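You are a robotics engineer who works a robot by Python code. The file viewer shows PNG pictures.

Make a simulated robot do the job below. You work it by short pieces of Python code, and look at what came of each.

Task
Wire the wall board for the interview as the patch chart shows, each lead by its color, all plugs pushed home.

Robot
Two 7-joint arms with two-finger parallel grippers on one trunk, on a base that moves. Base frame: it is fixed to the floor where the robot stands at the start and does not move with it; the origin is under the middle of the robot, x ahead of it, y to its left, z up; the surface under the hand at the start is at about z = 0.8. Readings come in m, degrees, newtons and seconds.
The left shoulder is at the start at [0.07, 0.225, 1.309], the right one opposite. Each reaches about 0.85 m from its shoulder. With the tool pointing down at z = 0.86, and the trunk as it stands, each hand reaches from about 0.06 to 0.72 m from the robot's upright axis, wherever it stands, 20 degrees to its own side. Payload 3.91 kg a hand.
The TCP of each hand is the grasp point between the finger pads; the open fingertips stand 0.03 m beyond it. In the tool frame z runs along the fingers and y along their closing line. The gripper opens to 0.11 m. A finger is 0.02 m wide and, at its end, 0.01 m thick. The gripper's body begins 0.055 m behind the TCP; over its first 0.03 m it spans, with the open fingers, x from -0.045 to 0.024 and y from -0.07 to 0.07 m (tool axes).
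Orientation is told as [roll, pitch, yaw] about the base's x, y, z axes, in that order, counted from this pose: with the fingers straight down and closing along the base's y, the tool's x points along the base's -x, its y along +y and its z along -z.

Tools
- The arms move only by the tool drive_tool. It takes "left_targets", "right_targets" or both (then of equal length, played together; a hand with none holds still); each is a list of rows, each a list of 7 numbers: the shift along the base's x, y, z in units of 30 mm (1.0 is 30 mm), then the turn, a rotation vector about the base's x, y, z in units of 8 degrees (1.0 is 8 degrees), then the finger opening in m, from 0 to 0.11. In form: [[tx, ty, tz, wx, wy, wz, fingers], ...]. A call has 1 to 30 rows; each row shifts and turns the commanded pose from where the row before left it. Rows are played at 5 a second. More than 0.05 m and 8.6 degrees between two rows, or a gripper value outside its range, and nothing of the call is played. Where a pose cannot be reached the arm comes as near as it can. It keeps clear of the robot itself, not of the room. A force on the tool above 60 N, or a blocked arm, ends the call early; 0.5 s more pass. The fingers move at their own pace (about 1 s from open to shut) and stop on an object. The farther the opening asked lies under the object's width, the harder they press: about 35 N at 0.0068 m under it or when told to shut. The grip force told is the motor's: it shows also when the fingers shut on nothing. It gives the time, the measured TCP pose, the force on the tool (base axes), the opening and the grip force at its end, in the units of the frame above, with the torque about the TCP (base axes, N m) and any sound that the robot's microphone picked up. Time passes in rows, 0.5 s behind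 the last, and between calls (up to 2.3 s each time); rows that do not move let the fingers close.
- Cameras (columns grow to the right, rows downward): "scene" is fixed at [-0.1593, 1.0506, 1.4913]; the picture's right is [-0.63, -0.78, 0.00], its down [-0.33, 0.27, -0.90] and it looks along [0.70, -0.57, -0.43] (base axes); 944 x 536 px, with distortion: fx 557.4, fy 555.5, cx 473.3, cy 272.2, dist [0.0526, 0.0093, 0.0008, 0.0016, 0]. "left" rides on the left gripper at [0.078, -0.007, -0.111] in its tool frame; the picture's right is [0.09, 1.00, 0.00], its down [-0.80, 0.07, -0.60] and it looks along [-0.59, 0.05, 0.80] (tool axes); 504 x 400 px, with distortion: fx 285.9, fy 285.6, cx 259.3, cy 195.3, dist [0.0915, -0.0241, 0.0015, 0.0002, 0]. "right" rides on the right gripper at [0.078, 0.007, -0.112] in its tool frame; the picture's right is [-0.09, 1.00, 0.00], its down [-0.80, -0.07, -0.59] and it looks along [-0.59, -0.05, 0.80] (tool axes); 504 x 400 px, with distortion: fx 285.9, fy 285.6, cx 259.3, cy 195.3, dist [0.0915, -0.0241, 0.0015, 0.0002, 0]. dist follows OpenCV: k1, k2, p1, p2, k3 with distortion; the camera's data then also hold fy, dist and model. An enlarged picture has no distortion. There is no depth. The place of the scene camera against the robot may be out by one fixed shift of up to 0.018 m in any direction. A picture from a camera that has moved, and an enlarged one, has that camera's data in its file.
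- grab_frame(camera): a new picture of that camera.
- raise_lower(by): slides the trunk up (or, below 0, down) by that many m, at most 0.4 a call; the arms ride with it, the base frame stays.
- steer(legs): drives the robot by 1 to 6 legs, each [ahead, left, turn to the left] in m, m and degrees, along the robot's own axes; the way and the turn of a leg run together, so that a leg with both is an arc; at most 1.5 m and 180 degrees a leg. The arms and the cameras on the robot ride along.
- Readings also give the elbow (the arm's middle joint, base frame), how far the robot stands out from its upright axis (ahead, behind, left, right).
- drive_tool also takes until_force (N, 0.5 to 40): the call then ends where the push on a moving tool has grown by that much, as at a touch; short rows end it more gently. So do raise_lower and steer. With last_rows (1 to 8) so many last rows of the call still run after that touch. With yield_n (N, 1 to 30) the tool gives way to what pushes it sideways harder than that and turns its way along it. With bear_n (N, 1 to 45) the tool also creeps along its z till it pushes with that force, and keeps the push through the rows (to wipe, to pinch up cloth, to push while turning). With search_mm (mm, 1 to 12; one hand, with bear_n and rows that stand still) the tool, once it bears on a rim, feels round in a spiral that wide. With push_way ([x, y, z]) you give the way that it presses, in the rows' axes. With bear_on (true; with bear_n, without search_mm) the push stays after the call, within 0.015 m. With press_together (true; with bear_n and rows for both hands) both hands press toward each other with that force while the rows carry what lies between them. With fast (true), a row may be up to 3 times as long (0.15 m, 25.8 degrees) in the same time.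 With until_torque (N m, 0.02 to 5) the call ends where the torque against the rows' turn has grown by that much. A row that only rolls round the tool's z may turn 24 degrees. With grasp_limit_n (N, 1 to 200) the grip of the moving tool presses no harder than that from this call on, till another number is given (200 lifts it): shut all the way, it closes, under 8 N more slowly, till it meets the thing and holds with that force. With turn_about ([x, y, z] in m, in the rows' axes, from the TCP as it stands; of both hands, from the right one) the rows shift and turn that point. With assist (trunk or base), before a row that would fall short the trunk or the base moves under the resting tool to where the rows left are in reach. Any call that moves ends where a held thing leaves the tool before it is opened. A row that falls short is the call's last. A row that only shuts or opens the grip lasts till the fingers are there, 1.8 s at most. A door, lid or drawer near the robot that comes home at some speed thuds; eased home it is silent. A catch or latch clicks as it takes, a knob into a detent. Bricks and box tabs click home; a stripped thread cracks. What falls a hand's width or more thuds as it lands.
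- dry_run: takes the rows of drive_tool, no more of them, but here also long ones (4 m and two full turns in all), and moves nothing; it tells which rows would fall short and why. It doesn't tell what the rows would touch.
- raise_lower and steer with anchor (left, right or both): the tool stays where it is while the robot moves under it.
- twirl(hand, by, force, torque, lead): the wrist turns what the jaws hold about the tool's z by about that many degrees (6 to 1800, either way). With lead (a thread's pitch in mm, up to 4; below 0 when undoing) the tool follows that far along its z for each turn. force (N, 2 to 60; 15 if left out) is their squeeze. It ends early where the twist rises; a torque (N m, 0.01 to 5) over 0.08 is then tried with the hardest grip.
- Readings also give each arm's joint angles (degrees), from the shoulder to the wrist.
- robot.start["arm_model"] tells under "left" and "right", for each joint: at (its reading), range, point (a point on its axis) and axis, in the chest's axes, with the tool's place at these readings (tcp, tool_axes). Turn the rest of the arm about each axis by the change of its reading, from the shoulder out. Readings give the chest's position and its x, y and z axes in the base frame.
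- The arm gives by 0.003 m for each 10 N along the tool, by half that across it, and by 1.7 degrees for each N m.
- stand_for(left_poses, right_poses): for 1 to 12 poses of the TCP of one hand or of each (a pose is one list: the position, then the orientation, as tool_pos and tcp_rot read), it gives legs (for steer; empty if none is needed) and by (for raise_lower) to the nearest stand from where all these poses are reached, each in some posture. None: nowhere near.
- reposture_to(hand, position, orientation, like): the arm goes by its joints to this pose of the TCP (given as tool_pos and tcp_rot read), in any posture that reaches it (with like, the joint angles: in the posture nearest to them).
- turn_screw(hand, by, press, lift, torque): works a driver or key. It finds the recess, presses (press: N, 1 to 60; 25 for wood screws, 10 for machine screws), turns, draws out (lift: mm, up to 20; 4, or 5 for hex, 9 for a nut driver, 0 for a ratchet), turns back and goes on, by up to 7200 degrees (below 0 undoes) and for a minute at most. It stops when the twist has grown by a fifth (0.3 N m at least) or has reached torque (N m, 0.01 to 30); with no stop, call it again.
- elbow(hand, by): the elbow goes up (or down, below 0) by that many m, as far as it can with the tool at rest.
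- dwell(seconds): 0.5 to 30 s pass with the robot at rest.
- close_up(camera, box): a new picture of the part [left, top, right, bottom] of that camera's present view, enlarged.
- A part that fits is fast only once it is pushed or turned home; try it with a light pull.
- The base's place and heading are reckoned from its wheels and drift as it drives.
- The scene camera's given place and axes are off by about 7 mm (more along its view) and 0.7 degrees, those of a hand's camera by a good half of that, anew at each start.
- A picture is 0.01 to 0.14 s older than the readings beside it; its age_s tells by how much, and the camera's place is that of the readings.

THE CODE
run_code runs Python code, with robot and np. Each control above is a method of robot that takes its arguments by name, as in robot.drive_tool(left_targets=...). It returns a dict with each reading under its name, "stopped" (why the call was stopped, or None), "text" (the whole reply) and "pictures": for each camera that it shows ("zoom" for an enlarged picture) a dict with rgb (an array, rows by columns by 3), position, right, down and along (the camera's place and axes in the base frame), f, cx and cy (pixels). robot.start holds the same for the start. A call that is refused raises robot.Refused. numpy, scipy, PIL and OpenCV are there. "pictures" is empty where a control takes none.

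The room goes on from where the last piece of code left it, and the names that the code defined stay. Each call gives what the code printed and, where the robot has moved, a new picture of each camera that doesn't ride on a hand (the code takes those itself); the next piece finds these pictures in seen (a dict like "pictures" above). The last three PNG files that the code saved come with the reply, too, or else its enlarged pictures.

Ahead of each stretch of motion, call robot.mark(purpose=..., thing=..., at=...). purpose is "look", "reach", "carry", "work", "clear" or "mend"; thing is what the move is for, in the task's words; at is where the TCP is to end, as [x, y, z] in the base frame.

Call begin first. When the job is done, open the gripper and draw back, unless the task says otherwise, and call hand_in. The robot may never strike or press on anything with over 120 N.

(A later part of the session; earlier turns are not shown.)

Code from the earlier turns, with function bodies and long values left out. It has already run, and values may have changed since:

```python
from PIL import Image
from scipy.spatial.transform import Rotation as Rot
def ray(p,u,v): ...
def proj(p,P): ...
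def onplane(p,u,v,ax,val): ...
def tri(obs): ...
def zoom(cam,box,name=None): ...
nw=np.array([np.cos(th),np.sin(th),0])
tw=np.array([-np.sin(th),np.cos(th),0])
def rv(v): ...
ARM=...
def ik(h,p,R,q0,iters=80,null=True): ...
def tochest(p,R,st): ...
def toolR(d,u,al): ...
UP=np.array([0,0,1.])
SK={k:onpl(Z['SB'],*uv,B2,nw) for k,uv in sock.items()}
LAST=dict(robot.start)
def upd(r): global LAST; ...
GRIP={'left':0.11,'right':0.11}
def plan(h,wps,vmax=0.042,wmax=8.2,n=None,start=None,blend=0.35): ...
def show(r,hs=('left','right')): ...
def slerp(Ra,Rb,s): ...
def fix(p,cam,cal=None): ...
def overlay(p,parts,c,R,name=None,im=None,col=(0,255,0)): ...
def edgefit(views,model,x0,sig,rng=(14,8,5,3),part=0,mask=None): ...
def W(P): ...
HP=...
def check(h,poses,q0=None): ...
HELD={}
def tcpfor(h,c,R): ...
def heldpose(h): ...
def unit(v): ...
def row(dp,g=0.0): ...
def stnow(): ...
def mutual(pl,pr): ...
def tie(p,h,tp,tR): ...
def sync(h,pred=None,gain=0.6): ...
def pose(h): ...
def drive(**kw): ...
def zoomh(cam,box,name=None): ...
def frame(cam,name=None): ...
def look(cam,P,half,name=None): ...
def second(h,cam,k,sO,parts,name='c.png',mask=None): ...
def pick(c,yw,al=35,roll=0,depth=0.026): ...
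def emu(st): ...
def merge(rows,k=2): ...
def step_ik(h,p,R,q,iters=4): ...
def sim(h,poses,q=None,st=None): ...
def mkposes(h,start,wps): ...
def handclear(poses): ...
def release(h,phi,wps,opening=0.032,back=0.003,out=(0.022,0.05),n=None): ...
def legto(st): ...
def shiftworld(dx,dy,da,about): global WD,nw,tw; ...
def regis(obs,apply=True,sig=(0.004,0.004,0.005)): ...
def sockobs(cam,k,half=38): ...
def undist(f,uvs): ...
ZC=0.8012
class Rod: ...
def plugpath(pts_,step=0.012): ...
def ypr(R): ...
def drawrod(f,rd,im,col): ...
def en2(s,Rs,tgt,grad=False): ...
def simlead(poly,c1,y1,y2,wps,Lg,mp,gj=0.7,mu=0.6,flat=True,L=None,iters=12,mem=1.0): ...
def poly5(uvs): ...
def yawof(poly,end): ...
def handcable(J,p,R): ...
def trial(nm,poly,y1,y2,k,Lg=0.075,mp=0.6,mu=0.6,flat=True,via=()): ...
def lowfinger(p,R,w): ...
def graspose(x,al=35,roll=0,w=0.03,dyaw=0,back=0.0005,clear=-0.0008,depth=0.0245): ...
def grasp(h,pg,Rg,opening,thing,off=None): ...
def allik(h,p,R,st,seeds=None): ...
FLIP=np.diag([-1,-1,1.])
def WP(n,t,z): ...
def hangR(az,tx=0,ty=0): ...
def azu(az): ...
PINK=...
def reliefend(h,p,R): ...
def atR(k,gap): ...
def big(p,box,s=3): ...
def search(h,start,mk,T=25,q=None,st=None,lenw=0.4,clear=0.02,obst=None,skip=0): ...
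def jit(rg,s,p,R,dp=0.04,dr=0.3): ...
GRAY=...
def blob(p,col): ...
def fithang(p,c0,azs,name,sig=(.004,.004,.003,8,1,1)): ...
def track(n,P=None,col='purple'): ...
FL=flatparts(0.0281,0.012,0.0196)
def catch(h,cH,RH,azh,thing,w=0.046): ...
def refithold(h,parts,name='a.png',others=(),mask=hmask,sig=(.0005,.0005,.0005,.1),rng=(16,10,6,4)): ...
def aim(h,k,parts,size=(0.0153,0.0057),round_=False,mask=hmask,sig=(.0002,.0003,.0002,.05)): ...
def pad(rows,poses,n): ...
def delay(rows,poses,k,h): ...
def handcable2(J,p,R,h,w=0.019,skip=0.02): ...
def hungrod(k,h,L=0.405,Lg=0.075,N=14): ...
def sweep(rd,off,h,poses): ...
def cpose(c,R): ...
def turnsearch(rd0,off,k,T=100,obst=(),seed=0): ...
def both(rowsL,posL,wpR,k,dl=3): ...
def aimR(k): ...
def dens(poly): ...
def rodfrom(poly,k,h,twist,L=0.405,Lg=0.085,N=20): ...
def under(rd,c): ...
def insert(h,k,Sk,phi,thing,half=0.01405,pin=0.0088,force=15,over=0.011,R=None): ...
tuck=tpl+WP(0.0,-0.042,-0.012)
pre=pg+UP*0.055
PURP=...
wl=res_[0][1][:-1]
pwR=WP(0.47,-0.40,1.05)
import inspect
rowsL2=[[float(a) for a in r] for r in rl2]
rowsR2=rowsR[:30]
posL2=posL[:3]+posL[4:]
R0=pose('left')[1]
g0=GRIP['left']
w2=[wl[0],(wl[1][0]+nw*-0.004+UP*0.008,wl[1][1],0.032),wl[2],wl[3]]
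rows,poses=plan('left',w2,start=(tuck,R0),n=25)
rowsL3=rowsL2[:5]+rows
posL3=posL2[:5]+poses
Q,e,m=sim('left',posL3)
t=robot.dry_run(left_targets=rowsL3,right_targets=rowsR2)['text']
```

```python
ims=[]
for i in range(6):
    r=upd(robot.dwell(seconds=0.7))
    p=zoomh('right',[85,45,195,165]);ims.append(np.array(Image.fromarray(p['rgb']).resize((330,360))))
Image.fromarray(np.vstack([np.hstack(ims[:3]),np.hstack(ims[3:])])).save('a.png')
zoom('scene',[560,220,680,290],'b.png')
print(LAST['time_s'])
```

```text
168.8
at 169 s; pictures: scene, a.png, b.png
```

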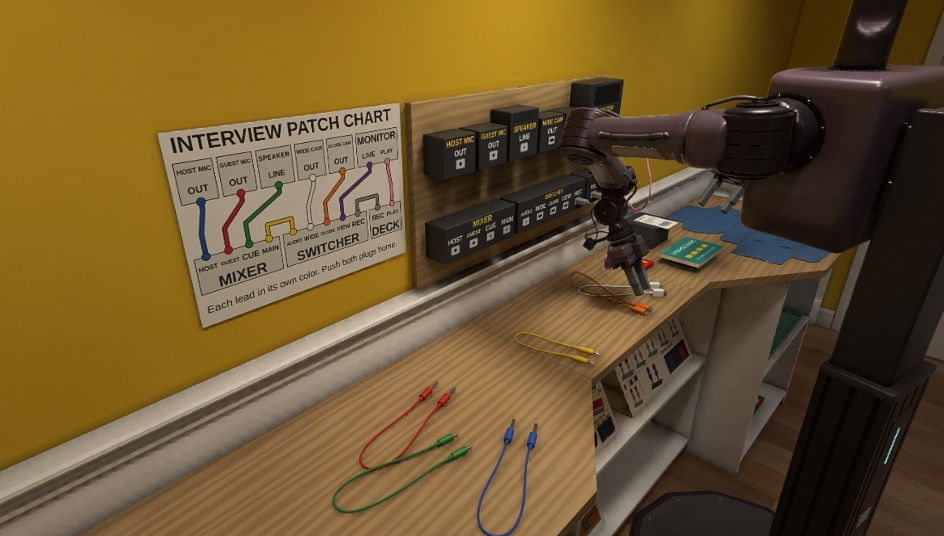

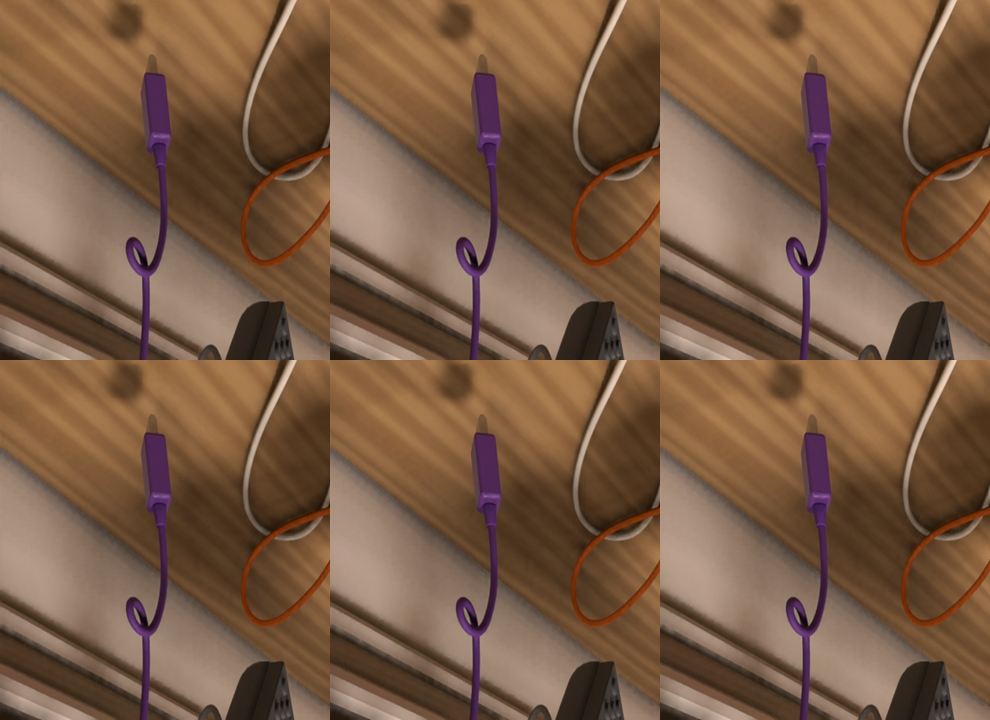

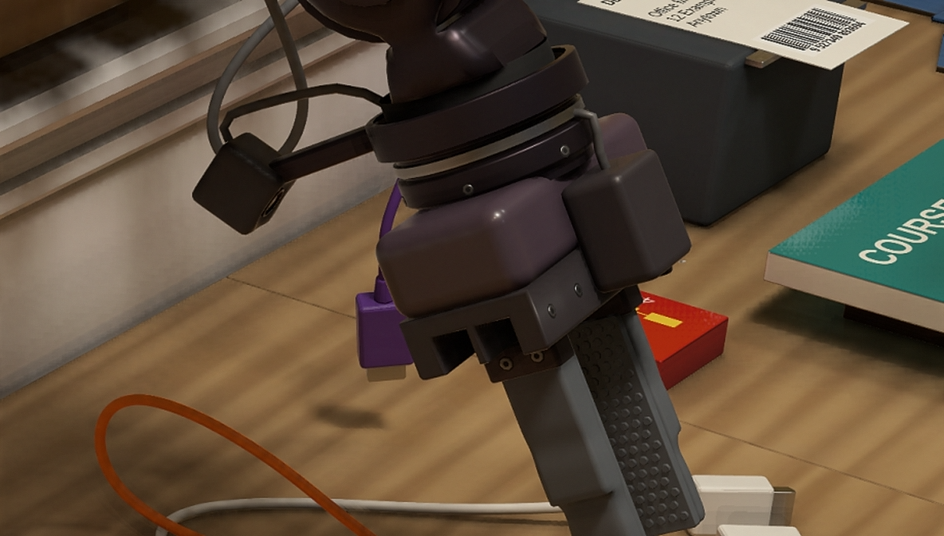

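```python
pr=zoomh('right',[95,50,185,121],'a.png');ps=zoomh('scene',[590,235,660,275],'b.png');zoomh('right',[105,105,165,153],'c.png')
```

```text
at 169 s; pictures: a.png, b.png, c.png
```

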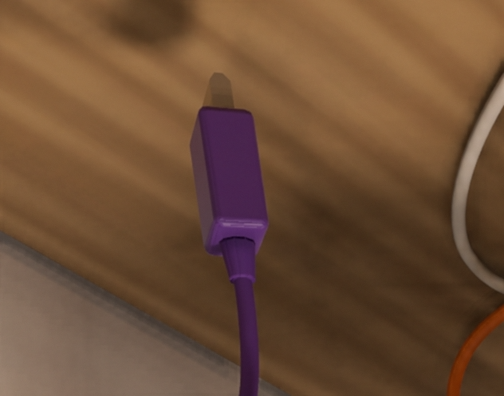

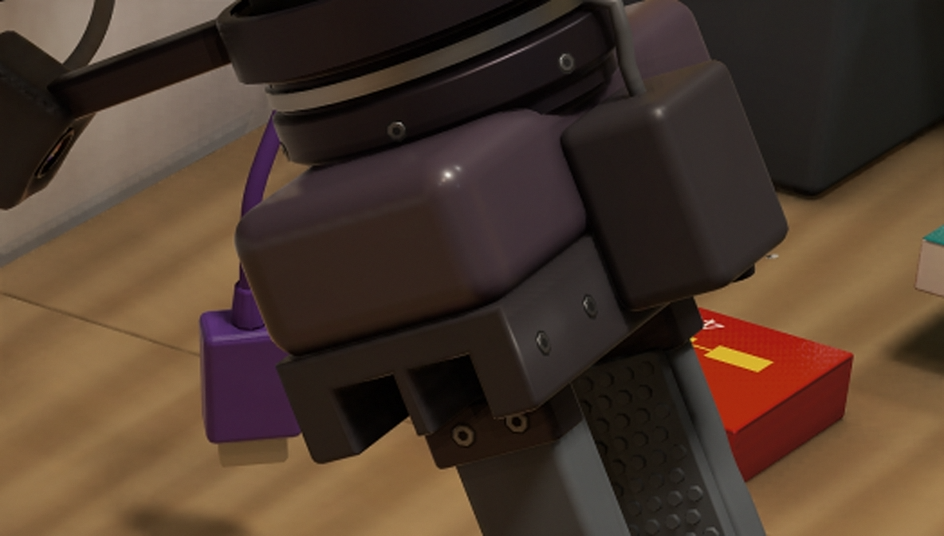

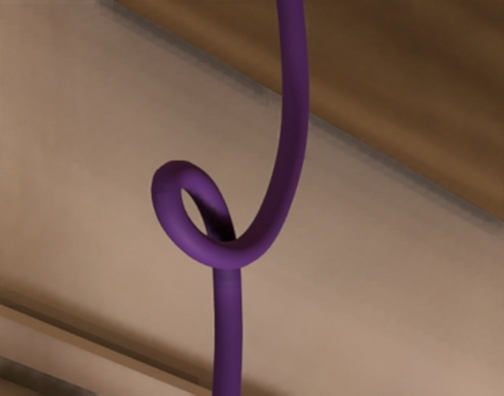

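```python
print([ (V.min(0).round(4),V.max(0).round(4)) for V in FL])
fr=fix(pr,'right');fs=fix(ps,'scene')
tip,e=tri([(fr,219,80),(fs,253,464)]);top,e2=tri([(fr,243,278),(fs,250,287)]);print(W(tip),e,W(top),e2)
c0=tip+unit(top-tip)*0.0225
best_=[]
for az0 in (0,30,60,90,120,150):
    x,e,n=edgefit([fr],lambda x:(FL,c0+x[:3],hangR(*x[3:])),np.array([0,0,0,az0,0,0.]),np.array([.002,.002,.002,8,3,3]),rng=(14,8,5,3));print(az0,W(c0+x[:3]),x[3:],round(e,2),n);best_.append((e,x))
x=min(best_,key=lambda a:a[0])[1];cH=c0+x[:3];RH=hangR(*x[3:]);overlay(fr,FL,cH,RH,'a.png');overlay(fs,FL,cH,RH,'b.png');print(W(cH),[W(v).round(2) for v in RH.T])
```

```text
[(array([-0.014 , -0.006 , -0.0098]), array([0.014 , 0.006 , 0.0098])), (array([ 0.014 , -0.0022, -0.007 ]), array([0.0229, 0.0022, 0.007 ])), (array([-0.0235, -0.0038, -0.0038]), array([-0.014 ,  0.0038,  0.0038]))]
[ 0.6856 -0.2787  0.8212] [0.0009, 0.0009] [ 0.6865 -0.2678  0.8661] [0.0003, 0.0003]
0 [ 0.6863 -0.2736  0.8437] [ 36.1201 -22.0767   9.4769] 0.29 31
30 [ 0.6889 -0.2711  0.842 ] [ 37.6142 -13.644    0.9956] 0.07 34
60 [ 0.6854 -0.274   0.8445] [ 53.7004  10.5371 -12.9282] 0.76 38
90 [ 0.6858 -0.2736  0.8449] [52.9736  1.6721 -5.3146] 0.81 38
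120 [ 0.6876 -0.2763  0.8425] [135.6831   0.1216 -11.4363] 0.26 25
150 [ 0.6874 -0.2761  0.8424] [137.1128   0.6444 -10.3626] 0.24 26
[ 0.6889 -0.2711  0.842 ] [array([-0.02, -0.24, -0.97]), array([-0.61,  0.77, -0.18]), array([ 0.79,  0.59, -0.16])]
at 169 s; pictures: a.png, b.png
```

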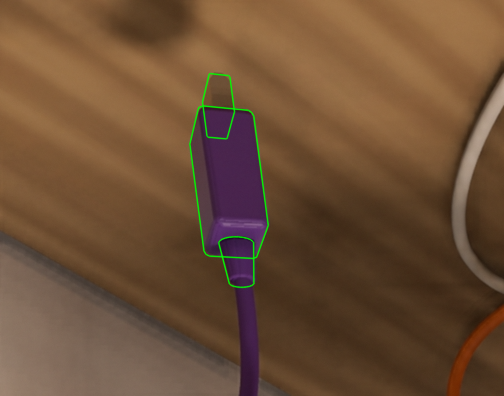

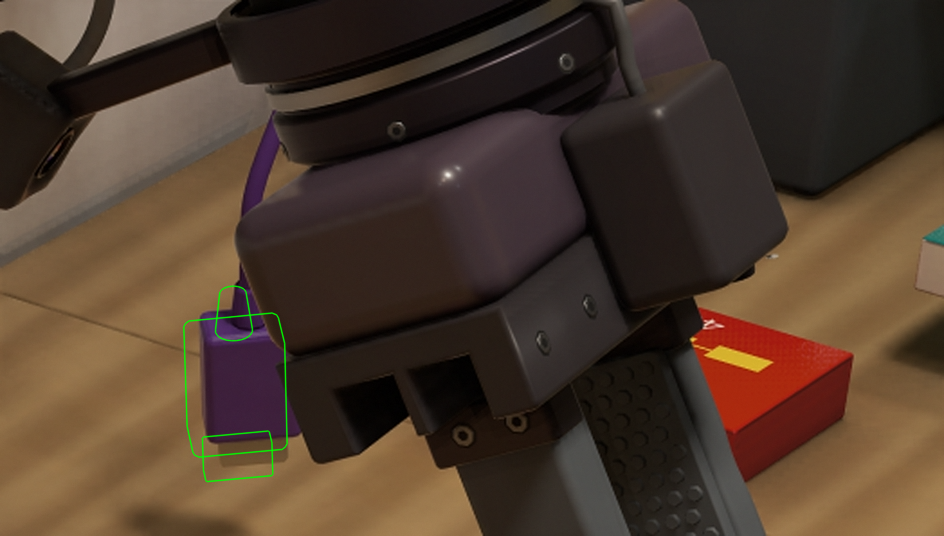

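```python
x,e,n=edgefit([fr],lambda x:(FL,c0+x[:3],hangR(*x[3:])),np.array([0,0,0,37.6,-13.6,1.]),np.array([.0007,.0007,.0007,8,3,3]),rng=(8,5,3));cH=c0+x[:3];RH=hangR(*x[3:]);print(W(cH),x[3:],e)
st=stnow()
for h in('left','right'):
  for flip in(0,1):
    for al in((30,45) if not flip else(40,50,60)):
        d=RH[:,0];u=-RH[:,2];u=rv(d*np.radians(8))@u
        F=FLIP if flip else np.eye(3)
        Rc_=toolR(d,u,al)@F;pc=cH-0.0245*Rc_[:,2]
        Ri=toolR(nw,tw,al)@F;pi=SK['VIEW']-nw*0.014-0.0245*Ri[:,2]
        a=allik(h,pc,Rc_,st);b=allik(h,pi,Ri,st)
        print(h,flip,al,W(u).round(2),'catch',a[:1],'ins',b[:1],[float(handcable(o,pc,Rc_).min()) for o in(PINK,GRAY)],{k:v[0] for k,v in handclear([(pc,Rc_)]).items() if v[0]<0.05})
```

```text
[ 0.6876 -0.2722  0.8431] [ 37.7318 -14.0736   1.6605] 0.39643951668967514
left 0 30 [-0.87 -0.48  0.15] catch [(8, [48, -15, -90, 45, -11, -86, -43])] ins [(45, [5, 31, -18, 99, -26, 11, 119])] [-0.012, 0.033] {}
left 0 45 [-0.87 -0.48  0.15] catch [(15, [44, -7, -74, 56, -18, -81, -48])] ins [(37, [2, 34, -30, 106, 1, 0, 120])] [0.002, -0.002] {}
left 1 40 [-0.87 -0.48  0.15] catch [(12, [41, -10, -80, 53, 16, -83, 105])] ins [(40, [36, 54, -78, 103, 28, 0, -35])] [0.017, 0.048] {}
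left 1 50 [-0.87 -0.48  0.15] catch [(16, [38, -7, -68, 59, 4, -81, 106])] ins [(38, [34, 50, -79, 106, 37, -11, -42])] [-0.013, 0.034] {}
left 1 60 [-0.87 -0.48  0.15] catch [(16, [35, -6, -54, 62, -10, -79, 107])] ins [(37, [30, 44, -78, 106, 47, -19, -51])] [-0.041, 0.02] {}
right 0 30 [-0.87 -0.48  0.15] catch [(45, [47, 45, -91, 93, 1, -22, -127])] ins [] [-0.012, 0.033] {}
right 0 45 [-0.87 -0.48  0.15] catch [(52, [52, 40, -86, 92, -24, -33, -114])] ins [(3, [66, -16, -108, 57, -15, -111, 39])] [0.002, -0.002] {}
right 1 40 [-0.87 -0.48  0.15] catch [(51, [40, 41, -73, 93, -18, -32, 52])] ins [(0, [62, -22, -99, 45, -35, -113, -125])] [0.017, 0.048] {}
right 1 50 [-0.87 -0.48  0.15] catch [(48, [46, 37, -74, 90, -35, -38, 63])] ins [(3, [65, -15, -102, 58, -41, -111, -120])] [-0.013, 0.034] {}
right 1 60 [-0.87 -0.48  0.15] catch [(33, [17, 11, -25, 85, -37, -69, 18])] ins [(8, [69, -9, -106, 69, -46, -106, -114])] [-0.041, 0.02] {}
at 169 s; pictures: none, as the robot has not moved
```

```python
PURH=np.array([WP(*a) for a in[(0.712,-0.243,1.215),(0.685,-0.245,1.18),(0.68,-0.255,1.05),(0.685,-0.26,0.93),(0.687,-0.267,0.866),(0.688,-0.278,0.82)]])
d=RH[:,0];u=rv(d*np.radians(3))@(-RH[:,2]);print(W(u))
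AL=40;Rcat=toolR(d,u,AL)@FLIP;pcat=cH-d*0.001-0.0245*Rcat[:,2]
prec=pcat-Rcat[:,2]*0.035+u*0.022
print(W(pcat),W(prec),allik('left',pcat,Rcat,stnow())[:2])
p0,R0=pose('left')
def mk(rg,s):
    a=jit(rg,s,(p0+prec)/2-nw*0.075+UP*0.01,slerp(R0,Rcat,0.45),0.025,0.25)
    return [(a[0],a[1],0.036),(prec,Rcat,0.04)]
print('rot',np.degrees(Rot.from_matrix(Rcat@R0.T).as_rotvec()))
out=search('left',(p0,R0),mk,T=25,obst=[PINK,GRAY,PURH])
```

```text
[-0.8195 -0.5497  0.1621]
[ 0.6727 -0.2785  0.8624] [ 0.6334 -0.2998  0.8921] [(9, [42, -13, -78, 48, 15, -85, 107]), (9, [41, -14, -78, 48, 20, -84, 103])]
rot [  19.3433   -5.3295 -147.1245]
347 tried
-133.3 21 0.015 0.0 0.073 0.006 [  56.  -23.  -80.   38.  -69.  -78. -172.]
-136.5 22 0.0154 0.0 0.074 0.001 [  56.  -23.  -80.   38.  -69.  -78. -172.]
-147.5 21 0.0203 0.0 0.072 -0.012 [  56.  -23.  -80.   38.  -69.  -78. -172.]
at 169 s; pictures: none, as the robot has not moved
```

```python
def viaR(Ra,Rb,s,sgn=1):
    """turn from Ra to Rb the long way: roll about the tool z plus shortest swing"""
    za,zb=Ra[:,2],Rb[:,2];ax=np.cross(za,zb);sw=unit(ax)*np.arccos(np.clip(za@zb,-1,1))
    M=(rv(sw)@Ra).T@Rb;ro=np.arctan2(M[1,0],M[0,0])
    if ro*sgn<0:ro+=sgn*2*np.pi
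    return rv(sw*s)@Ra@rv([0,0,ro*s]),np.degrees(ro)
print(viaR(R0,Rcat,1,-1)[1])
def mk(rg,s):
    a=jit(rg,s,p0+(prec-p0)*0.3-nw*0.03+UP*0.01,viaR(R0,Rcat,0.35,-1)[0],0.025,0.15)
    b=jit(rg,s,p0+(prec-p0)*0.7-nw*0.03+UP*0.01,viaR(R0,Rcat,0.7,-1)[0],0.02,0.15)
    return [(a[0],a[1],0.035),(b[0],b[1],0.038),(prec,Rcat,0.04)]
out=search('left',(p0,R0),mk,T=25,obst=[PINK,GRAY,PURH])
```

```text
-218.82882993965742
276 tried
-17.5 29 0.0016 0.0 0.07 0.014 [ 51. -20. -74.  43. -55. -87. 172.]
-17.6 29 0.0003 0.0 0.073 0.012 [ 51. -20. -74.  43. -55. -87. 172.]
-17.7 29 0.0002 0.0 0.072 0.031 [ 51. -20. -74.  43. -55. -87. 172.]
at 169 s; pictures: none, as the robot has not moved
```

```python
fs=fix(frame('scene'),'scene')
for uv in[(592,377),(710,287),(836,264),(840,250)]:print(uv,W(onplane(fs,*uv,2,ZC)).round(3),onplane(fs,*uv,2,ZC).round(3))
print(LAST['robot x, y, heading'],stnow(),W(np.array([0.166,-0.054,0])))
for k in LAST: 
    if 'stands' in k or 'trunk' in k:print(k,LAST[k])
Ri=toolR(nw,tw,AL)@FLIP;pi=SK['VIEW']-nw*0.014-0.0245*Ri[:,2]
x0,y0,h0,z0=stnow()
def anchorq(h,st1,n=12):
    q=np.radians(LAST[h+'_joint angles']);p,R=pose(h);s0=np.array(stnow())
    for s in np.linspace(0,1,n+1)[1:]:
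        q,e,_=step_ik(h,*tochest(p,R,tuple(s0+(np.array(st1)-s0)*s)),q)
    return q,e
def base_wps(): return [(p0+(prec-p0)*0.3-nw*0.03+UP*0.01,viaR(R0,Rcat,0.35,-1)[0],0.035),(p0+(prec-p0)*0.7-nw*0.03+UP*0.01,viaR(R0,Rcat,0.7,-1)[0],0.038),(prec,Rcat,0.04),(pcat,Rcat,0.04)]
P1=mkposes('left',(p0,R0),base_wps())
P2=mkposes('left',(pcat,Rcat),[(WP(0.59,-0.2,0.9),slerp(Rcat,Ri,0.4),0),(pi-nw*0.06-UP*0.02,Ri,0),(pi,Ri,0)])
for dt in(-0.1,-0.15,-0.2,-0.25):
  for dh in(0,12):
    b=np.array([x0,y0,0])+tw*dt;st=(b[0],b[1],h0+dh,z0);q,e0=anchorq('left',st)
    Q,e,m=sim('left',P1,q,st);Q2,e2,m2=sim('left',P2,Q[-1],st)
    print(dt,dh,'start',np.degrees(q).round(),'catch',np.degrees(Q[-1]).round(),round(e,4),m.min().round(),'ins',np.degrees(Q2[-1]).round(),round(e2,4),m2.min().round())
```

```text
(592, 377) [0.463 0.177 0.801] [0.429 0.248 0.801]
(710, 287) [ 0.448 -0.41   0.801] [ 0.507 -0.334  0.801]
(836, 264) [ 0.24  -0.82   0.801] [ 0.367 -0.771  0.801]
(840, 250) [ 0.257 -0.951  0.801] [ 0.405 -0.898  0.801]
[0.1663, -0.0537, -2.9] (0.1686, -0.0536, -2.9, 1.3071) [ 0.1553 -0.0797  0.    ]
trunk travel left (down, up) [-0.802, 0.138]
stands out [0.535, 0.265, 0.341, 0.594]
-0.1 0 start [  87.   27. -123.   91.  -61.   27.  -10.] catch [ 46.   4. -73.  67. -58. -86. 172.] 0.0431 0.0 ins [  93.   17. -147.  109.  -84. -115.  139.] 0.1338 0.0
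-0.1 12 start [  87.    8. -124.   78.  -64.   33.  -16.] catch [ 53. -12. -86.  53. -54. -75. 170.] 0.0146 0.0 ins [  92.    1. -147.  100.  -84. -115.  144.] 0.1479 0.0
-0.15 0 start [  89.   34. -126.   95.  -61.   26.  -15.] catch [ 42.  13. -71.  77. -60. -87. 172.] 0.0428 0.0 ins [  94.   23. -147.  111.  -84. -115.  138.] 0.1557 0.0
-0.15 12 start [  89.   15. -126.   83.  -63.   32.  -19.] catch [ 52.  -1. -84.  65. -57. -78. 171.] 0.0215 0.0 ins [  93.    7. -147.  103.  -84. -115.  143.] 0.1632 0.0
-0.2 0 start [  91.   41. -129.   97.  -62.   25.  -20.] catch [ 40.  22. -70.  85. -60. -86. 172.] 0.0372 0.0 ins [  93.   29. -147.  112.  -84. -115.  137.] 0.18 0.0
-0.2 12 start [  91.   22. -128.   86.  -63.   31.  -24.] catch [ 51.   8. -84.  74. -58. -77. 171.] 0.0201 0.0 ins [  90.   10. -147.   94.  -84. -115.  172.] 0.2052 0.0
-0.25 0 start [  94.   48. -133.   98.  -63.   24.  -27.] catch [ 40.  31. -71.  93. -59. -82. 172.] 0.0268 0.0 ins [  93.   34. -147.  112.  -84. -115.  136.] 0.2051 0.0
-0.25 12 start [  92.   28. -132.   88.  -64.   30.  -29.] catch [ 51.  17. -85.  82. -57. -76. 171.] 0.0131 0.0 ins [  89.   15. -147.   93.  -84. -115.  172.] 0.2233 0.0
at 169 s; pictures: none, as the robot has not moved
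```

```python
def manifold(h,p,R,st,N=120,seed=0):
    rg=np.random.default_rng(seed);lo,hi=ARM[h]['lim'].T;pc,Rc=tochest(p,R,st);out=[]
    for i in range(N):
        q,e=ik(h,pc,Rc,rg.uniform(lo*0.8,hi*0.8),40,null=False)
        if e<0.001:out.append(np.degrees(q))
    return np.array(out)
for dt,dz in((0,0),(0,0.1),(-0.12,0),(-0.12,0.1),(-0.22,0.1)):
    b=np.array([x0,y0,0])+tw*dt;st=(b[0],b[1],h0,z0+dz);M=manifold('left',pcat,Rcat,st)
    if len(M):M=M[np.argsort(np.abs(M[:,5]))];print(dt,dz,len(M));print(M[:3].round())
```

```text
0 0 29
[[ 55. -20. -83.  35. -52. -74. 172.]
 [ 54. -19. -82.  36. -51. -75. 170.]
 [ 37. -23. -72.  36.  50. -75.  72.]]
-0.12 0 56
[[  89.  -22. -147.   69.  -64.  -14. -119.]
 [  89.  -22. -147.   69.  -64.  -14. -119.]
 [  84.  -16. -138.   67.  -70.  -23. -125.]]
-0.12 0.1 49
[[  66.  -22. -147.   43.  -60.  -23. -134.]
 [  66.  -22. -147.   43.  -60.  -23. -134.]
 [  65.  -20. -142.   43.  -61.  -27. -137.]]
-0.22 0.1 81
[[  0. -23. -10.  69.  51. -21.  13.]
 [  0. -23. -10.  69.  51. -21.  13.]
 [  0. -23. -10.  69.  51. -21.  13.]]
at 169 s; pictures: none, as the robot has not moved
```

```python
def wps1(): return [((p0+prec)/2-nw*0.075+UP*0.01,slerp(R0,Rcat,0.45),0.036),(prec,Rcat,0.04),(pcat,Rcat,0.04)]
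P1=mkposes('left',(p0,R0),wps1())
for dt,dn,dh in((-0.12,0,0),(-0.17,0,0),(-0.22,0,0),(-0.17,-0.04,0),(-0.17,0,-10),(-0.17,0,10),(-0.12,0,-10),(-0.12,0,-20)):
    b=np.array([x0,y0,0])+tw*dt+nw*dn;st=(b[0],b[1],h0+dh,z0);q,e0=anchorq('left',st)
    Q,e,m=sim('left',P1,q,st);Q2,e2,m2=sim('left',P2,Q[-1],st)
    print(dt,dn,dh,'catch',np.degrees(Q[-1]).round(),round(e,4),m.min().round(),'ins',np.degrees(Q2[-1]).round(),round(e2,4),m2.min().round())
```

```text
-0.12 0 0 catch [  87.  -20. -144.   69.  -67.  -17. -121.] 0.0003 0.0 ins [ 131.  -23. -147.  138.  -84.  -56. -172.] 0.296 0.0
-0.17 0 0 catch [  92.  -15. -147.   80.  -63.  -19. -116.] 0.0003 0.0 ins [  86.   19. -147.   91.  -84. -115. -172.] 0.2527 0.0
-0.22 0 0 catch [  93.   -7. -147.   88.  -62.  -26. -117.] 0.0004 0.0 ins [  84.   24. -147.   89.  -84. -115. -172.] 0.2701 0.0
-0.17 -0.04 0 catch [  90.  -13. -147.   73.  -60.  -18. -124.] 0.0004 0.0 ins [  83.   17. -147.   81.  -84. -115. -172.] 0.2376 0.0
-0.17 0 -10 catch [  93.   -4. -147.   89.  -66.  -23. -110.] 0.0004 0.0 ins [  83.   31. -147.   93.  -84. -115. -172.] 0.2766 0.0
-0.17 0 10 catch [  86.  -20. -140.   69.  -65.  -24. -130.] 0.0058 0.0 ins [ 129.  -23. -147.  133.  -84.  -63. -172.] 0.31 0.0
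-0.12 0 -10 catch [  91.  -12. -147.   80.  -66.  -16. -111.] 0.0004 0.0 ins [  85.   26. -147.   94.  -84. -115. -172.] 0.2581 0.0
-0.12 0 -20 catch [  92.    0. -147.   89.  -68.  -20. -104.] 0.0002 0.0 ins [  82.   38. -147.   95.  -84. -115. -172.] 0.2813 0.0
at 169 s; pictures: none, as the robot has not moved
```

```python
import time
def chain(al,mis,st,q0,rg,s):
    u=rv(d*np.radians(mis))@(-RH[:,2]);Rk=toolR(d,u,al)@FLIP;pk=cH-d*0.001-0.0245*Rk[:,2];pr_=pk-Rk[:,2]*0.035+u*0.022
    Ri=toolR(nw,tw,al)@FLIP;pi=SK['VIEW']-nw*0.014-0.0245*Ri[:,2]
    a=jit(rg,s,p0+(pr_-p0)*0.3-nw*0.03+UP*0.01,viaR(R0,Rk,0.35,-1)[0],0.03,0.35)
    b=jit(rg,s,p0+(pr_-p0)*0.7-nw*0.03+UP*0.01,viaR(R0,Rk,0.7,-1)[0],0.03,0.35)
    w=[(a[0],a[1],0.035),(b[0],b[1],0.038),(pr_,Rk,0.04)]
    A=mkposes('left',(p0,R0),w);B=mkposes('left',(pr_,Rk),[(pk,Rk,0.04)])
    C=mkposes('left',(pk,Rk),[(WP(0.59,-0.2,0.9),slerp(Rk,Ri,0.4),0),(pi-nw*0.06-UP*0.02,Ri,0),(pi,Ri,0)])
    Q,e,m=sim('left',A+B+C,q0,st);cl=min(v[0] for v in handclear(A).values());oc=min(handcable(o,p,R).min() for o in(PINK,GRAY,PURH) for p,R in A)
    return dict(e=e,m=m.min(),n=len(A),qc=np.degrees(Q[len(A)+len(B)-1]).round(),qi=np.degrees(Q[-1]).round(),cl=cl,oc=oc,w=w,j6=np.degrees(np.abs(Q[:,5]).max()),dq=np.degrees(np.abs(np.diff(Q,axis=0)).max()))
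rg=np.random.default_rng(0);RES={}
for dt in(0,-0.12):
  b=np.array([x0,y0,0])+tw*dt;st=(b[0],b[1],h0,z0);q0,_=anchorq('left',st)
  for al,mis in((40,10),(45,12)):
    t0=time.time();o=[]
    while time.time()-t0<9:o.append(chain(al,mis,st,q0,rg,rg.uniform(0,1)))
    o=[a for a in o if a['e']<0.002 and a['cl']>0.02 and a['oc']>0.005];o.sort(key=lambda a:-(a['m']-0.3*a['n']));RES[dt,al,mis]=o
    print(dt,al,mis,len(o))
    for a in o[:2]:print('   ',{k:(np.round(v,3).tolist()) for k,v in a.items() if k!='w'})
```

```text
0 40 10 0
0 45 12 0
-0.12 40 10 0
-0.12 45 12 0
at 169 s; pictures: none, as the robot has not moved
```

```python
dP=RH[:,0];uP=-RH[:,2];XC=-0.034
RgR=toolR(dP,uP,25)@FLIP;G=cH+dP*XC;pgR=G-0.021*RgR[:,2];preR=pgR-RgR[:,2]*0.045
HELD['right']=(RgR.T@(cH-pgR),RgR.T@np.c_[dP,np.cross(-uP,dP),-uP])   # plug z points away from the right hand
psi=-15;dh_,uh_=azu(psi),azu(psi+90);ch=WP(0.595,-0.10,1.02);Rh=np.c_[dh_,np.cross(uh_,dh_),uh_]
phR,RhR=tcpfor('right',ch,Rh)
RhL=toolR(dh_,uh_,30);phL=ch-0.0245*RhL[:,2];preL=phL+uh_*0.055-dh_*0.012
print(W(pgR),W(phR),W(RhR[:,2]),W(RhR[:,0]),W(preL))
pR0,RR0=pose('right')
def mkR(rg,s):
    a=jit(rg,s,(pR0+preR)/2-nw*0.02-tw*0.015-UP*0.02,slerp(RR0,RgR,0.5),0.02,0.1);return [(a[0],a[1],0.04),(preR,RgR,0.03)]
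oR=search('right',(pR0,RR0),mkR,T=8,obst=[PINK,GRAY,PURH])
qR=np.radians(oR[0][-1])
Pc=mkposes('right',(preR,RgR),[(pgR,RgR,0.03),(pgR-nw*0.07+tw*0.05+UP*0.02,slerp(RgR,RhR,0.2),0),(phR,RhR,0)])
Q,e,m=sim('right',Pc,qR);print(e,m.round(),np.degrees(Q[-1]).round(),[min(handcable(o,p,R).min() for p,R in Pc) for o in(PINK,GRAY)],handclear(Pc))
def mkL(rg,s):
    a=jit(rg,s,WP(0.515,-0.06,0.935),wl[1][1],0.025,0.2);return [(a[0],a[1],0.032),(preL,RhL,0.032)]
oL=search('left',(p0,R0),mkL,T=15,obst=[PINK,GRAY,PURH],clear=0.025)
```

```text
[ 0.6739 -0.273   0.888 ] [ 0.5487 -0.1073  1.02  ] [0.6428 0.766  0.    ] [ 0.766  -0.6428  0.    ] [ 0.5913 -0.0201  1.02  ]
1 tried
8.8 8 0.0001 10.8 0.076 0.046 [  80.   50. -130.  103.   13.  -13.   68.]
0.00010520638172080999 [18. 17. 14. 12. 10.  9.  7.  6.  5.  4.  3.  2.  2.  1.] [  77.   29. -146.  112.   63.   -9.  -30.] [np.float64(0.02), np.float64(0.064)] {'counter': (0.052, 1), 'boxes': (0.098, 0), 'rail': (0.11, 0), 'wall': (0.139, 0)}
142 tried
7.1 22 0.0003 21.3 0.031 0.031 [-16.  64. -22. 113.  -7.  36. 130.]
7.0 22 0.0003 19.8 0.028 0.03 [-21.  54. -10. 113. -22.  34. 123.]
7.0 22 0.0004 20.3 0.026 0.029 [-22.  46.  -3. 112. -34.  32. 118.]
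at 169 s; pictures: none, as the robot has not moved
```

```python
rowsA,posA=plan('left',oL[0][1]);n=len(rowsA)
rowsB,posB=plan('right',oR[0][1],n=n-6);rowsB,posB=delay(rowsB,posB,6,'right')
mutual(posA,posB);check('left',posA);check('right',posB)
print(robot.dry_run(left_targets=rowsA,right_targets=rowsB)['text'])
print([W(p).round(3).tolist() for p,R in posA[::3]])
print('orange loop top',[ (W(HP@R.T+p)[:,2].min().round(3), W(HP@R.T+p)[W(HP@R.T+p)[:,2].argmin()].round(2).tolist()) for p,R in posA[::3]])
```

```text
between arms [0.21 0.22 0.23 0.25 0.26 0.28 0.28 0.28 0.27 0.26 0.26 0.26 0.26 0.25 0.24 0.24 0.23 0.23 0.22 0.22 0.22 0.22]
clear {('hand', 'boxes'): (0.031, 4), ('arm', 'boxes'): (0.034, 5)} q end [-17.  64. -22. 114.  -7.  36. 130.]
clear {} q end [  80.   50. -128.  103.   12.  -13.   67.]
every row is in reach
[[0.532, -0.138, 0.889], [0.527, -0.119, 0.906], [0.523, -0.1, 0.924], [0.523, -0.081, 0.942], [0.536, -0.064, 0.962], [0.557, -0.047, 0.984], [0.578, -0.031, 1.006], [0.591, -0.02, 1.02]]
orange loop top [(np.float64(0.914), [0.68, -0.13, 0.91]), (np.float64(0.89), [0.66, -0.07, 0.89]), (np.float64(0.872), [0.63, -0.01, 0.87]), (np.float64(0.866), [0.57, 0.03, 0.87]), (np.float64(0.88), [0.53, 0.06, 0.88]), (np.float64(0.909), [0.59, 0.05, 0.91]), (np.float64(0.928), [0.56, 0.07, 0.93]), (np.float64(0.95), [0.6, 0.04, 0.95])]
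at 169 s; pictures: scene
```

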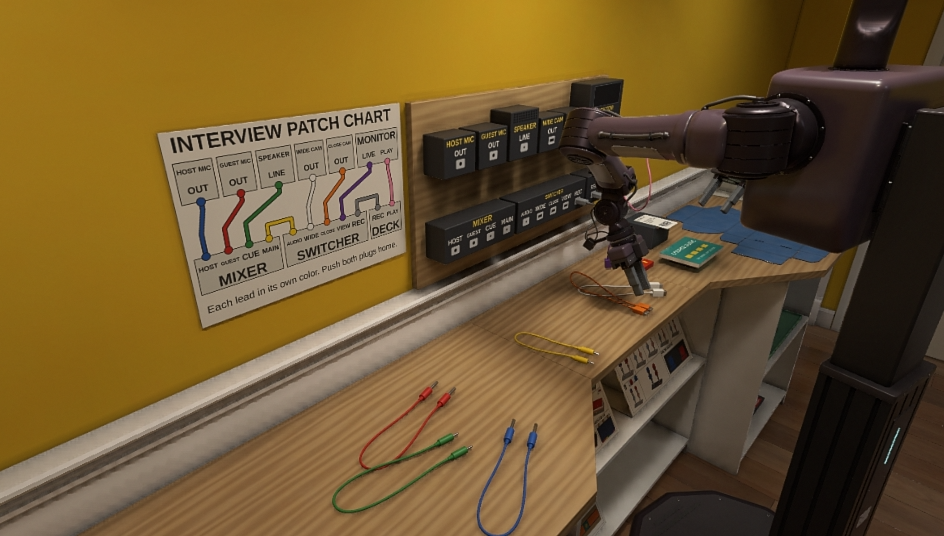

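```python
OL1=zoomh('left',[225,25,345,120]);OR1=zoomh('right',[165,20,315,139]);OS1=zoomh('scene',[560,260,680,328]);OL1f=frame('left');OR1f=frame('right')
robot.mark(purpose='mend',thing='purple lead plug',at=[float(a) for a in preR])
r=drive(left_targets=rowsA,right_targets=rowsB);show(r)
frame('right','a.png');look('scene',cH+UP*0.05,70,'b.png');frame('left','c.png')
```

```text
stopped: None t 174.9
left [0.5864, 0.076, 1.0225] [-89.9, 0.1, 24.1] F [-0.1, -0.2, 0.7] M [0.03, 0.01, -0.01] w 0.0319 0.1 q [-15.6, 66.1, -24.4, 114.6, -3.0, 35.1, 132.0] el [0.2449, 0.4422, 1.179]
right [0.6774, -0.1861, 0.9138] [-16.6, -53.7, 61.3] F [-1.8, -0.1, -0.8] M [0.05, 0.0, 0.01] w 0.0305 0.1 q [71.5, 54.0, -117.6, 103.9, 7.4, -12.2, 62.1] el [0.3875, -0.5207, 1.2371]
  >> left joints allow a turn about the tool's z of: [310.0, -60.0] | right joints allow a turn about the tool's z of: [120.0, -240.0]
at 175 s; pictures: scene, a.png, b.png, c.png
```

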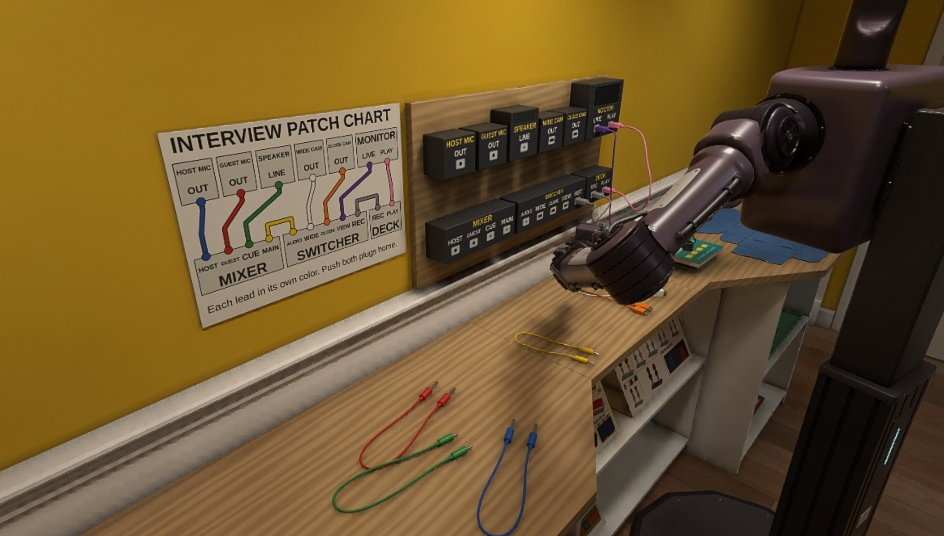

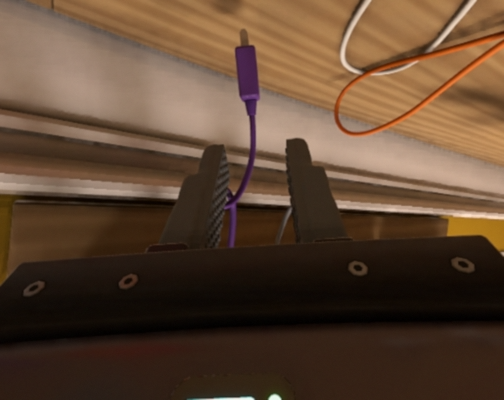

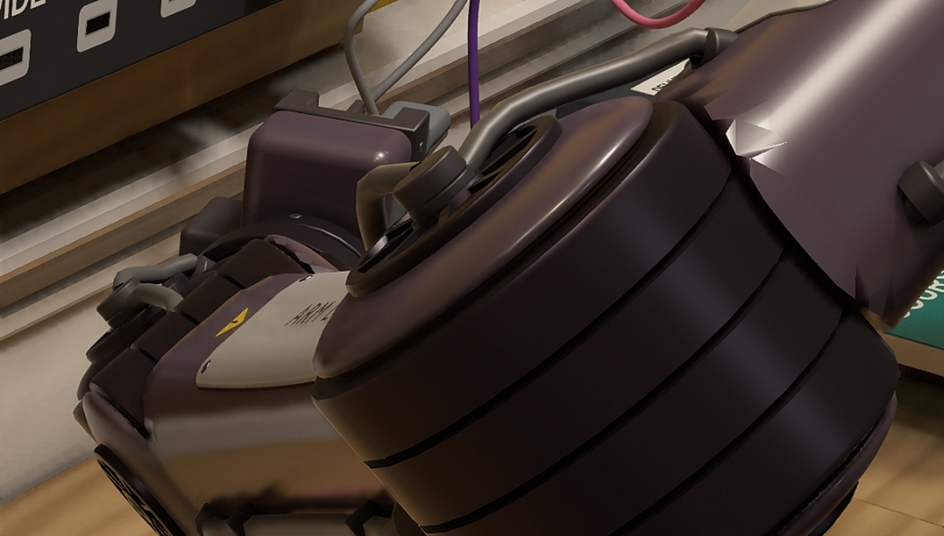

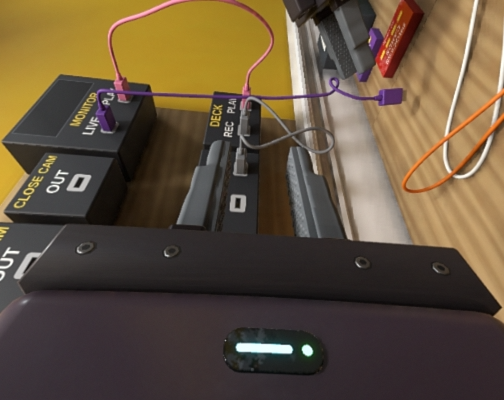

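```python
pr=zoomh('right',[170,20,330,147]);pl=zoomh('left',[305,45,420,136])
fr=fix(pr,'right');fl=fix(pl,'left')
x,e,n=edgefit([fr,fl],lambda x:(FL,cH+x[:3],hangR(*x[3:])),np.array([0,0,0,37.6,-13.6,1.]),np.array([.003,.003,.003,8,3,3]),rng=(14,8,5,3));cH2=cH+x[:3];RH2=hangR(*x[3:]);print(W(cH2),x[3:],e,n)
overlay(fr,FL,cH2,RH2,'a.png');overlay(fl,FL,cH2,RH2,'b.png');zoomh('left',[200,60,360,187],'c.png')
```

```text
[ 0.6879 -0.2734  0.8447] [ 35.8386 -14.3292   0.4478] 0.22316452704759232 65
at 175 s; pictures: a.png, b.png, c.png
```

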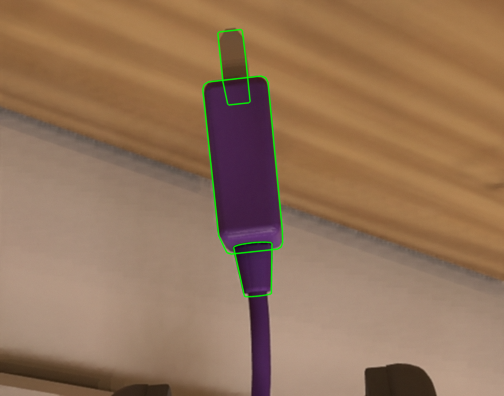

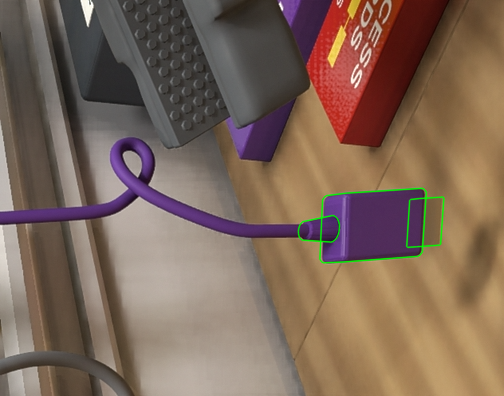

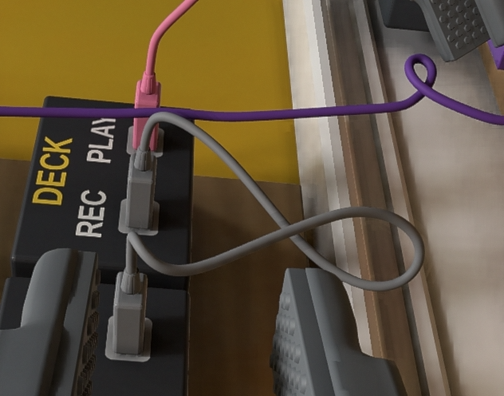

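```python
fr0=fix(pr0,'right') if 'pr0' in globals() and False else None
cH,RH=cH2,RH2;dP=RH[:,0];uP=-RH[:,2]
RgR=toolR(dP,uP,25)@FLIP;G=cH+dP*XC
# cable point at the grip
Gc,e=tri([(fr,260,372),(fl,268,231)]);print('cable near grip, plug frame',RH.T@(Gc-cH),e)
pgR=G-0.021*RgR[:,2]
for dist in (0.2,0.22,0.24,0.26,0.28,0.3,0.32):
    o,dd=ray(fl,132,160);X=o+dd*dist*1.2;print(W(X).round(3),proj(fix(frame('right'),'right'),X).round(),(RgR.T@(X-pgR)).round(3))
```

```text
cable near grip, plug frame [-0.0372 -0.0002 -0.0005] [0.0017, 0.0017]
[ 0.595 -0.13   0.967] [500. 300.] [-0.103  0.143 -0.041]
[ 0.607 -0.151  0.961] [466. 287.] [-0.092  0.121 -0.037]
[ 0.618 -0.171  0.955] [430. 274.] [-0.082  0.1   -0.034]
[ 0.629 -0.191  0.948] [395. 260.] [-0.071  0.079 -0.031]
[ 0.64  -0.212  0.942] [360. 247.] [-0.06   0.058 -0.028]
[ 0.651 -0.232  0.936] [324. 234.] [-0.05   0.036 -0.024]
[ 0.662 -0.252  0.93 ] [287. 220.] [-0.039  0.015 -0.021]
at 175 s; pictures: none, as the robot has not moved
```

```python
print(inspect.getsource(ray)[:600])
X,e=tri([(fix(OR1f,'right'),127.9,129.6),(fl,132,160)]);print(W(X),e,'tool',(RgR.T@(X-pgR)).round(4),'plug',(RH.T@(X-cH)).round(4))
```

```text
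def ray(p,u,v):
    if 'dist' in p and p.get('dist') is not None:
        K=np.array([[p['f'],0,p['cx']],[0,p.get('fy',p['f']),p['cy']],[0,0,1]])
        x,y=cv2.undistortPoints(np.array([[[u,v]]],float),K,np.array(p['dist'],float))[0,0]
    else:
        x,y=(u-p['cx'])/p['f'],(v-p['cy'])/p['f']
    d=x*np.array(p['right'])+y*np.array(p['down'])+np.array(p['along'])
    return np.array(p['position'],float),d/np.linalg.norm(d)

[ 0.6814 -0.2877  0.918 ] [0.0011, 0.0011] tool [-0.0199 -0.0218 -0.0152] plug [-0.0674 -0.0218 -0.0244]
at 175 s; pictures: none, as the robot has not moved
```

```python
XC=-0.0335;RgR=toolR(dP,uP,19)@FLIP;G=cH+dP*XC;pgR=G-0.0215*RgR[:,2]
print((RgR.T@(X-pgR)).round(4),handclear([(pgR,RgR)]))
rows,poses=plan('right',[(pgR-RgR[:,2]*0.022,RgR,0.022),(pgR,RgR,0.02)],vmax=0.014,wmax=4);rows+=[row([0,0,0],0.0)]
print(len(rows),robot.dry_run(right_targets=rows)['text'])
robot.mark(purpose='mend',thing='purple lead plug',at=[float(a) for a in pgR])
r=drive(right_targets=rows);show(r,('right',))
zoomh('right',[170,60,330,187],'a.png');zoomh('left',[305,45,420,136],'b.png')
```

```text
[-0.0241 -0.0218 -0.0126] {'counter': (0.033, 0), 'boxes': (0.102, 0), 'rail': (0.101, 0), 'wall': (0.131, 0)}
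6 every row is in reach
stopped: None t 177.2
right [0.7058, -0.1658, 0.8865] [-23.7, -59.9, 66.3] F [0.3, -0.2, -0.2] M [0.04, -0.01, 0.01] w 0.004 35.1 q [63.6, 46.1, -116.0, 92.9, 19.3, -9.4, 59.0] el [0.4045, -0.4944, 1.2042]
  >> right joints allow a turn about the tool's z of: [190.0, -250.0]
at 177 s; pictures: scene, a.png, b.png
```

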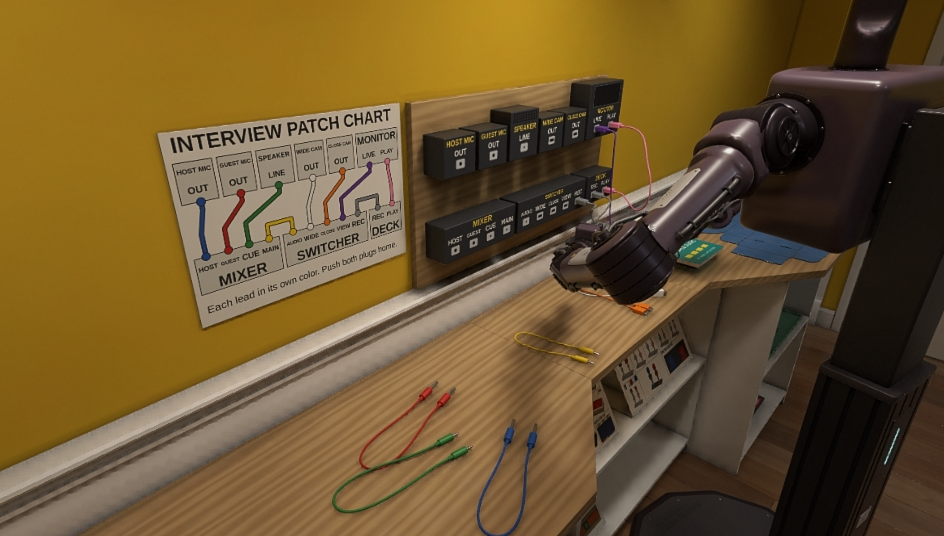

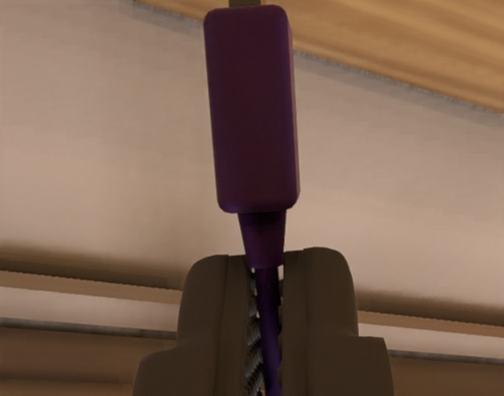

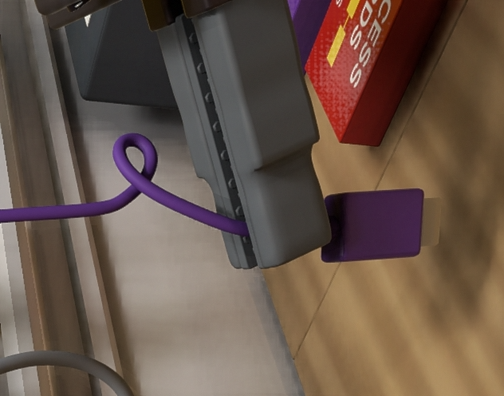

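```python
pR0,RR0=pose('right');HELD['right']=(RR0.T@(cH-pR0),RR0.T@np.c_[dP,np.cross(-uP,dP),-uP])
psi=-18;dh_,uh_=azu(psi),azu(psi+90);ch=WP(0.593,-0.097,1.022);Rh=np.c_[dh_,np.cross(uh_,dh_),uh_]
phR,RhR=tcpfor('right',ch,Rh)
def mkR(rg,s):
    a=jit(rg,s,WP(0.59,-0.215,0.91),slerp(RR0,RhR,0.25),0.015,0.1);return [(a[0],a[1],0.0),(phR,RhR,0.0)]
oR=search('right',(pR0,RR0),mkR,T=8,obst=[PINK,GRAY])
rowsB,posB=plan('right',oR[0][1],vmax=0.03,wmax=7)
EX=WP(0.685,-0.245,1.2)
print([round(float(np.linalg.norm(p+R[:,2]*0.0215-EX)),3) for p,R in posB])
print([[float(handcable(o,p,R).min()) for p,R in posB] for o in(PINK,GRAY)])
mutual([pose('left')]*len(posB),posB);print(robot.dry_run(right_targets=rowsB)['text'])
```

```text
1 tried
5.3 13 0.0001 12.8 0.034 0.03 [  70.   37. -134.  112.   51.   -1.  -33.]
[0.32, 0.314, 0.31, 0.305, 0.3, 0.293, 0.286, 0.28, 0.275, 0.271, 0.268, 0.267, 0.267, 0.267, 0.268]
[[0.044, 0.045, 0.036, 0.031, 0.042, 0.045, 0.045, 0.05, 0.058, 0.064, 0.049, 0.04, 0.034, 0.033, 0.034], [0.071, 0.078, 0.084, 0.092, 0.101, 0.102, 0.104, 0.108, 0.116, 0.125, 0.116, 0.11, 0.108, 0.106, 0.105]]
between arms [0.21 0.2  0.19 0.19 0.18 0.16 0.14 0.13 0.11 0.09 0.08 0.06 0.05 0.05 0.05]
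every row is in reach
at 177 s; pictures: scene
```

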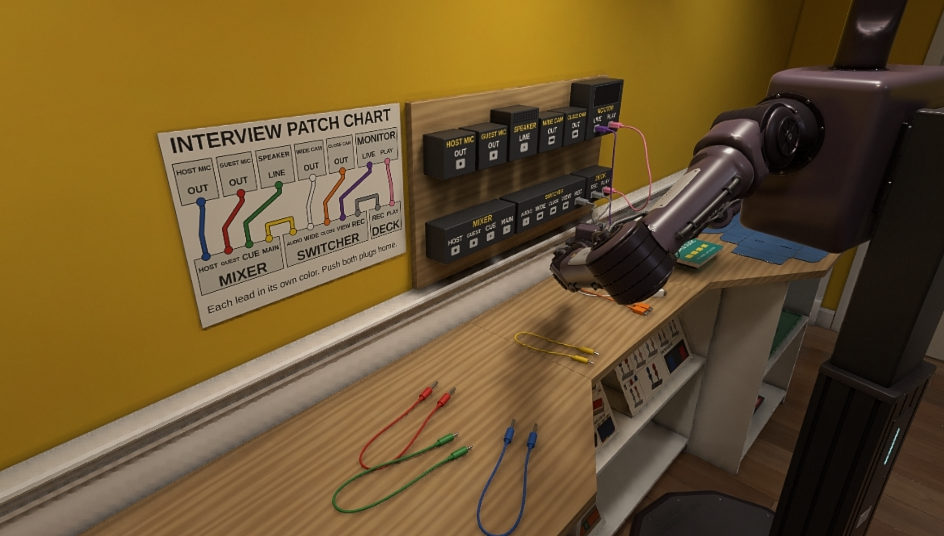

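```python
w_=oR[0][1];w_=[w_[0],(w_[1][0]+UP*0.008+nw*0.004,w_[1][1],0.0)]
rowsB,posB=plan('right',w_,vmax=0.03,wmax=7)
robot.mark(purpose='mend',thing='purple lead plug',at=[float(a) for a in w_[-1][0]])
r=drive(right_targets=rowsB);show(r,('right',))
frame('left','a.png');frame('right','b.png');c,R=heldpose('right');look('scene',c+UP*0.05,90,'c.png')
```

```text
stopped: None t 180.7
right [0.5617, -0.0135, 1.0309] [-90.3, 0.2, 152.6] F [-0.4, 0.6, -1.2] M [0.0, 0.02, -0.04] w 0.004 34.6 q [64.5, 42.7, -123.4, 114.7, 41.5, 2.2, -37.0] el [0.4158, -0.4799, 1.2]
  >> right joints allow a turn about the tool's z of: [220.0, -140.0]
at 181 s; pictures: scene, a.png, b.png, c.png
```

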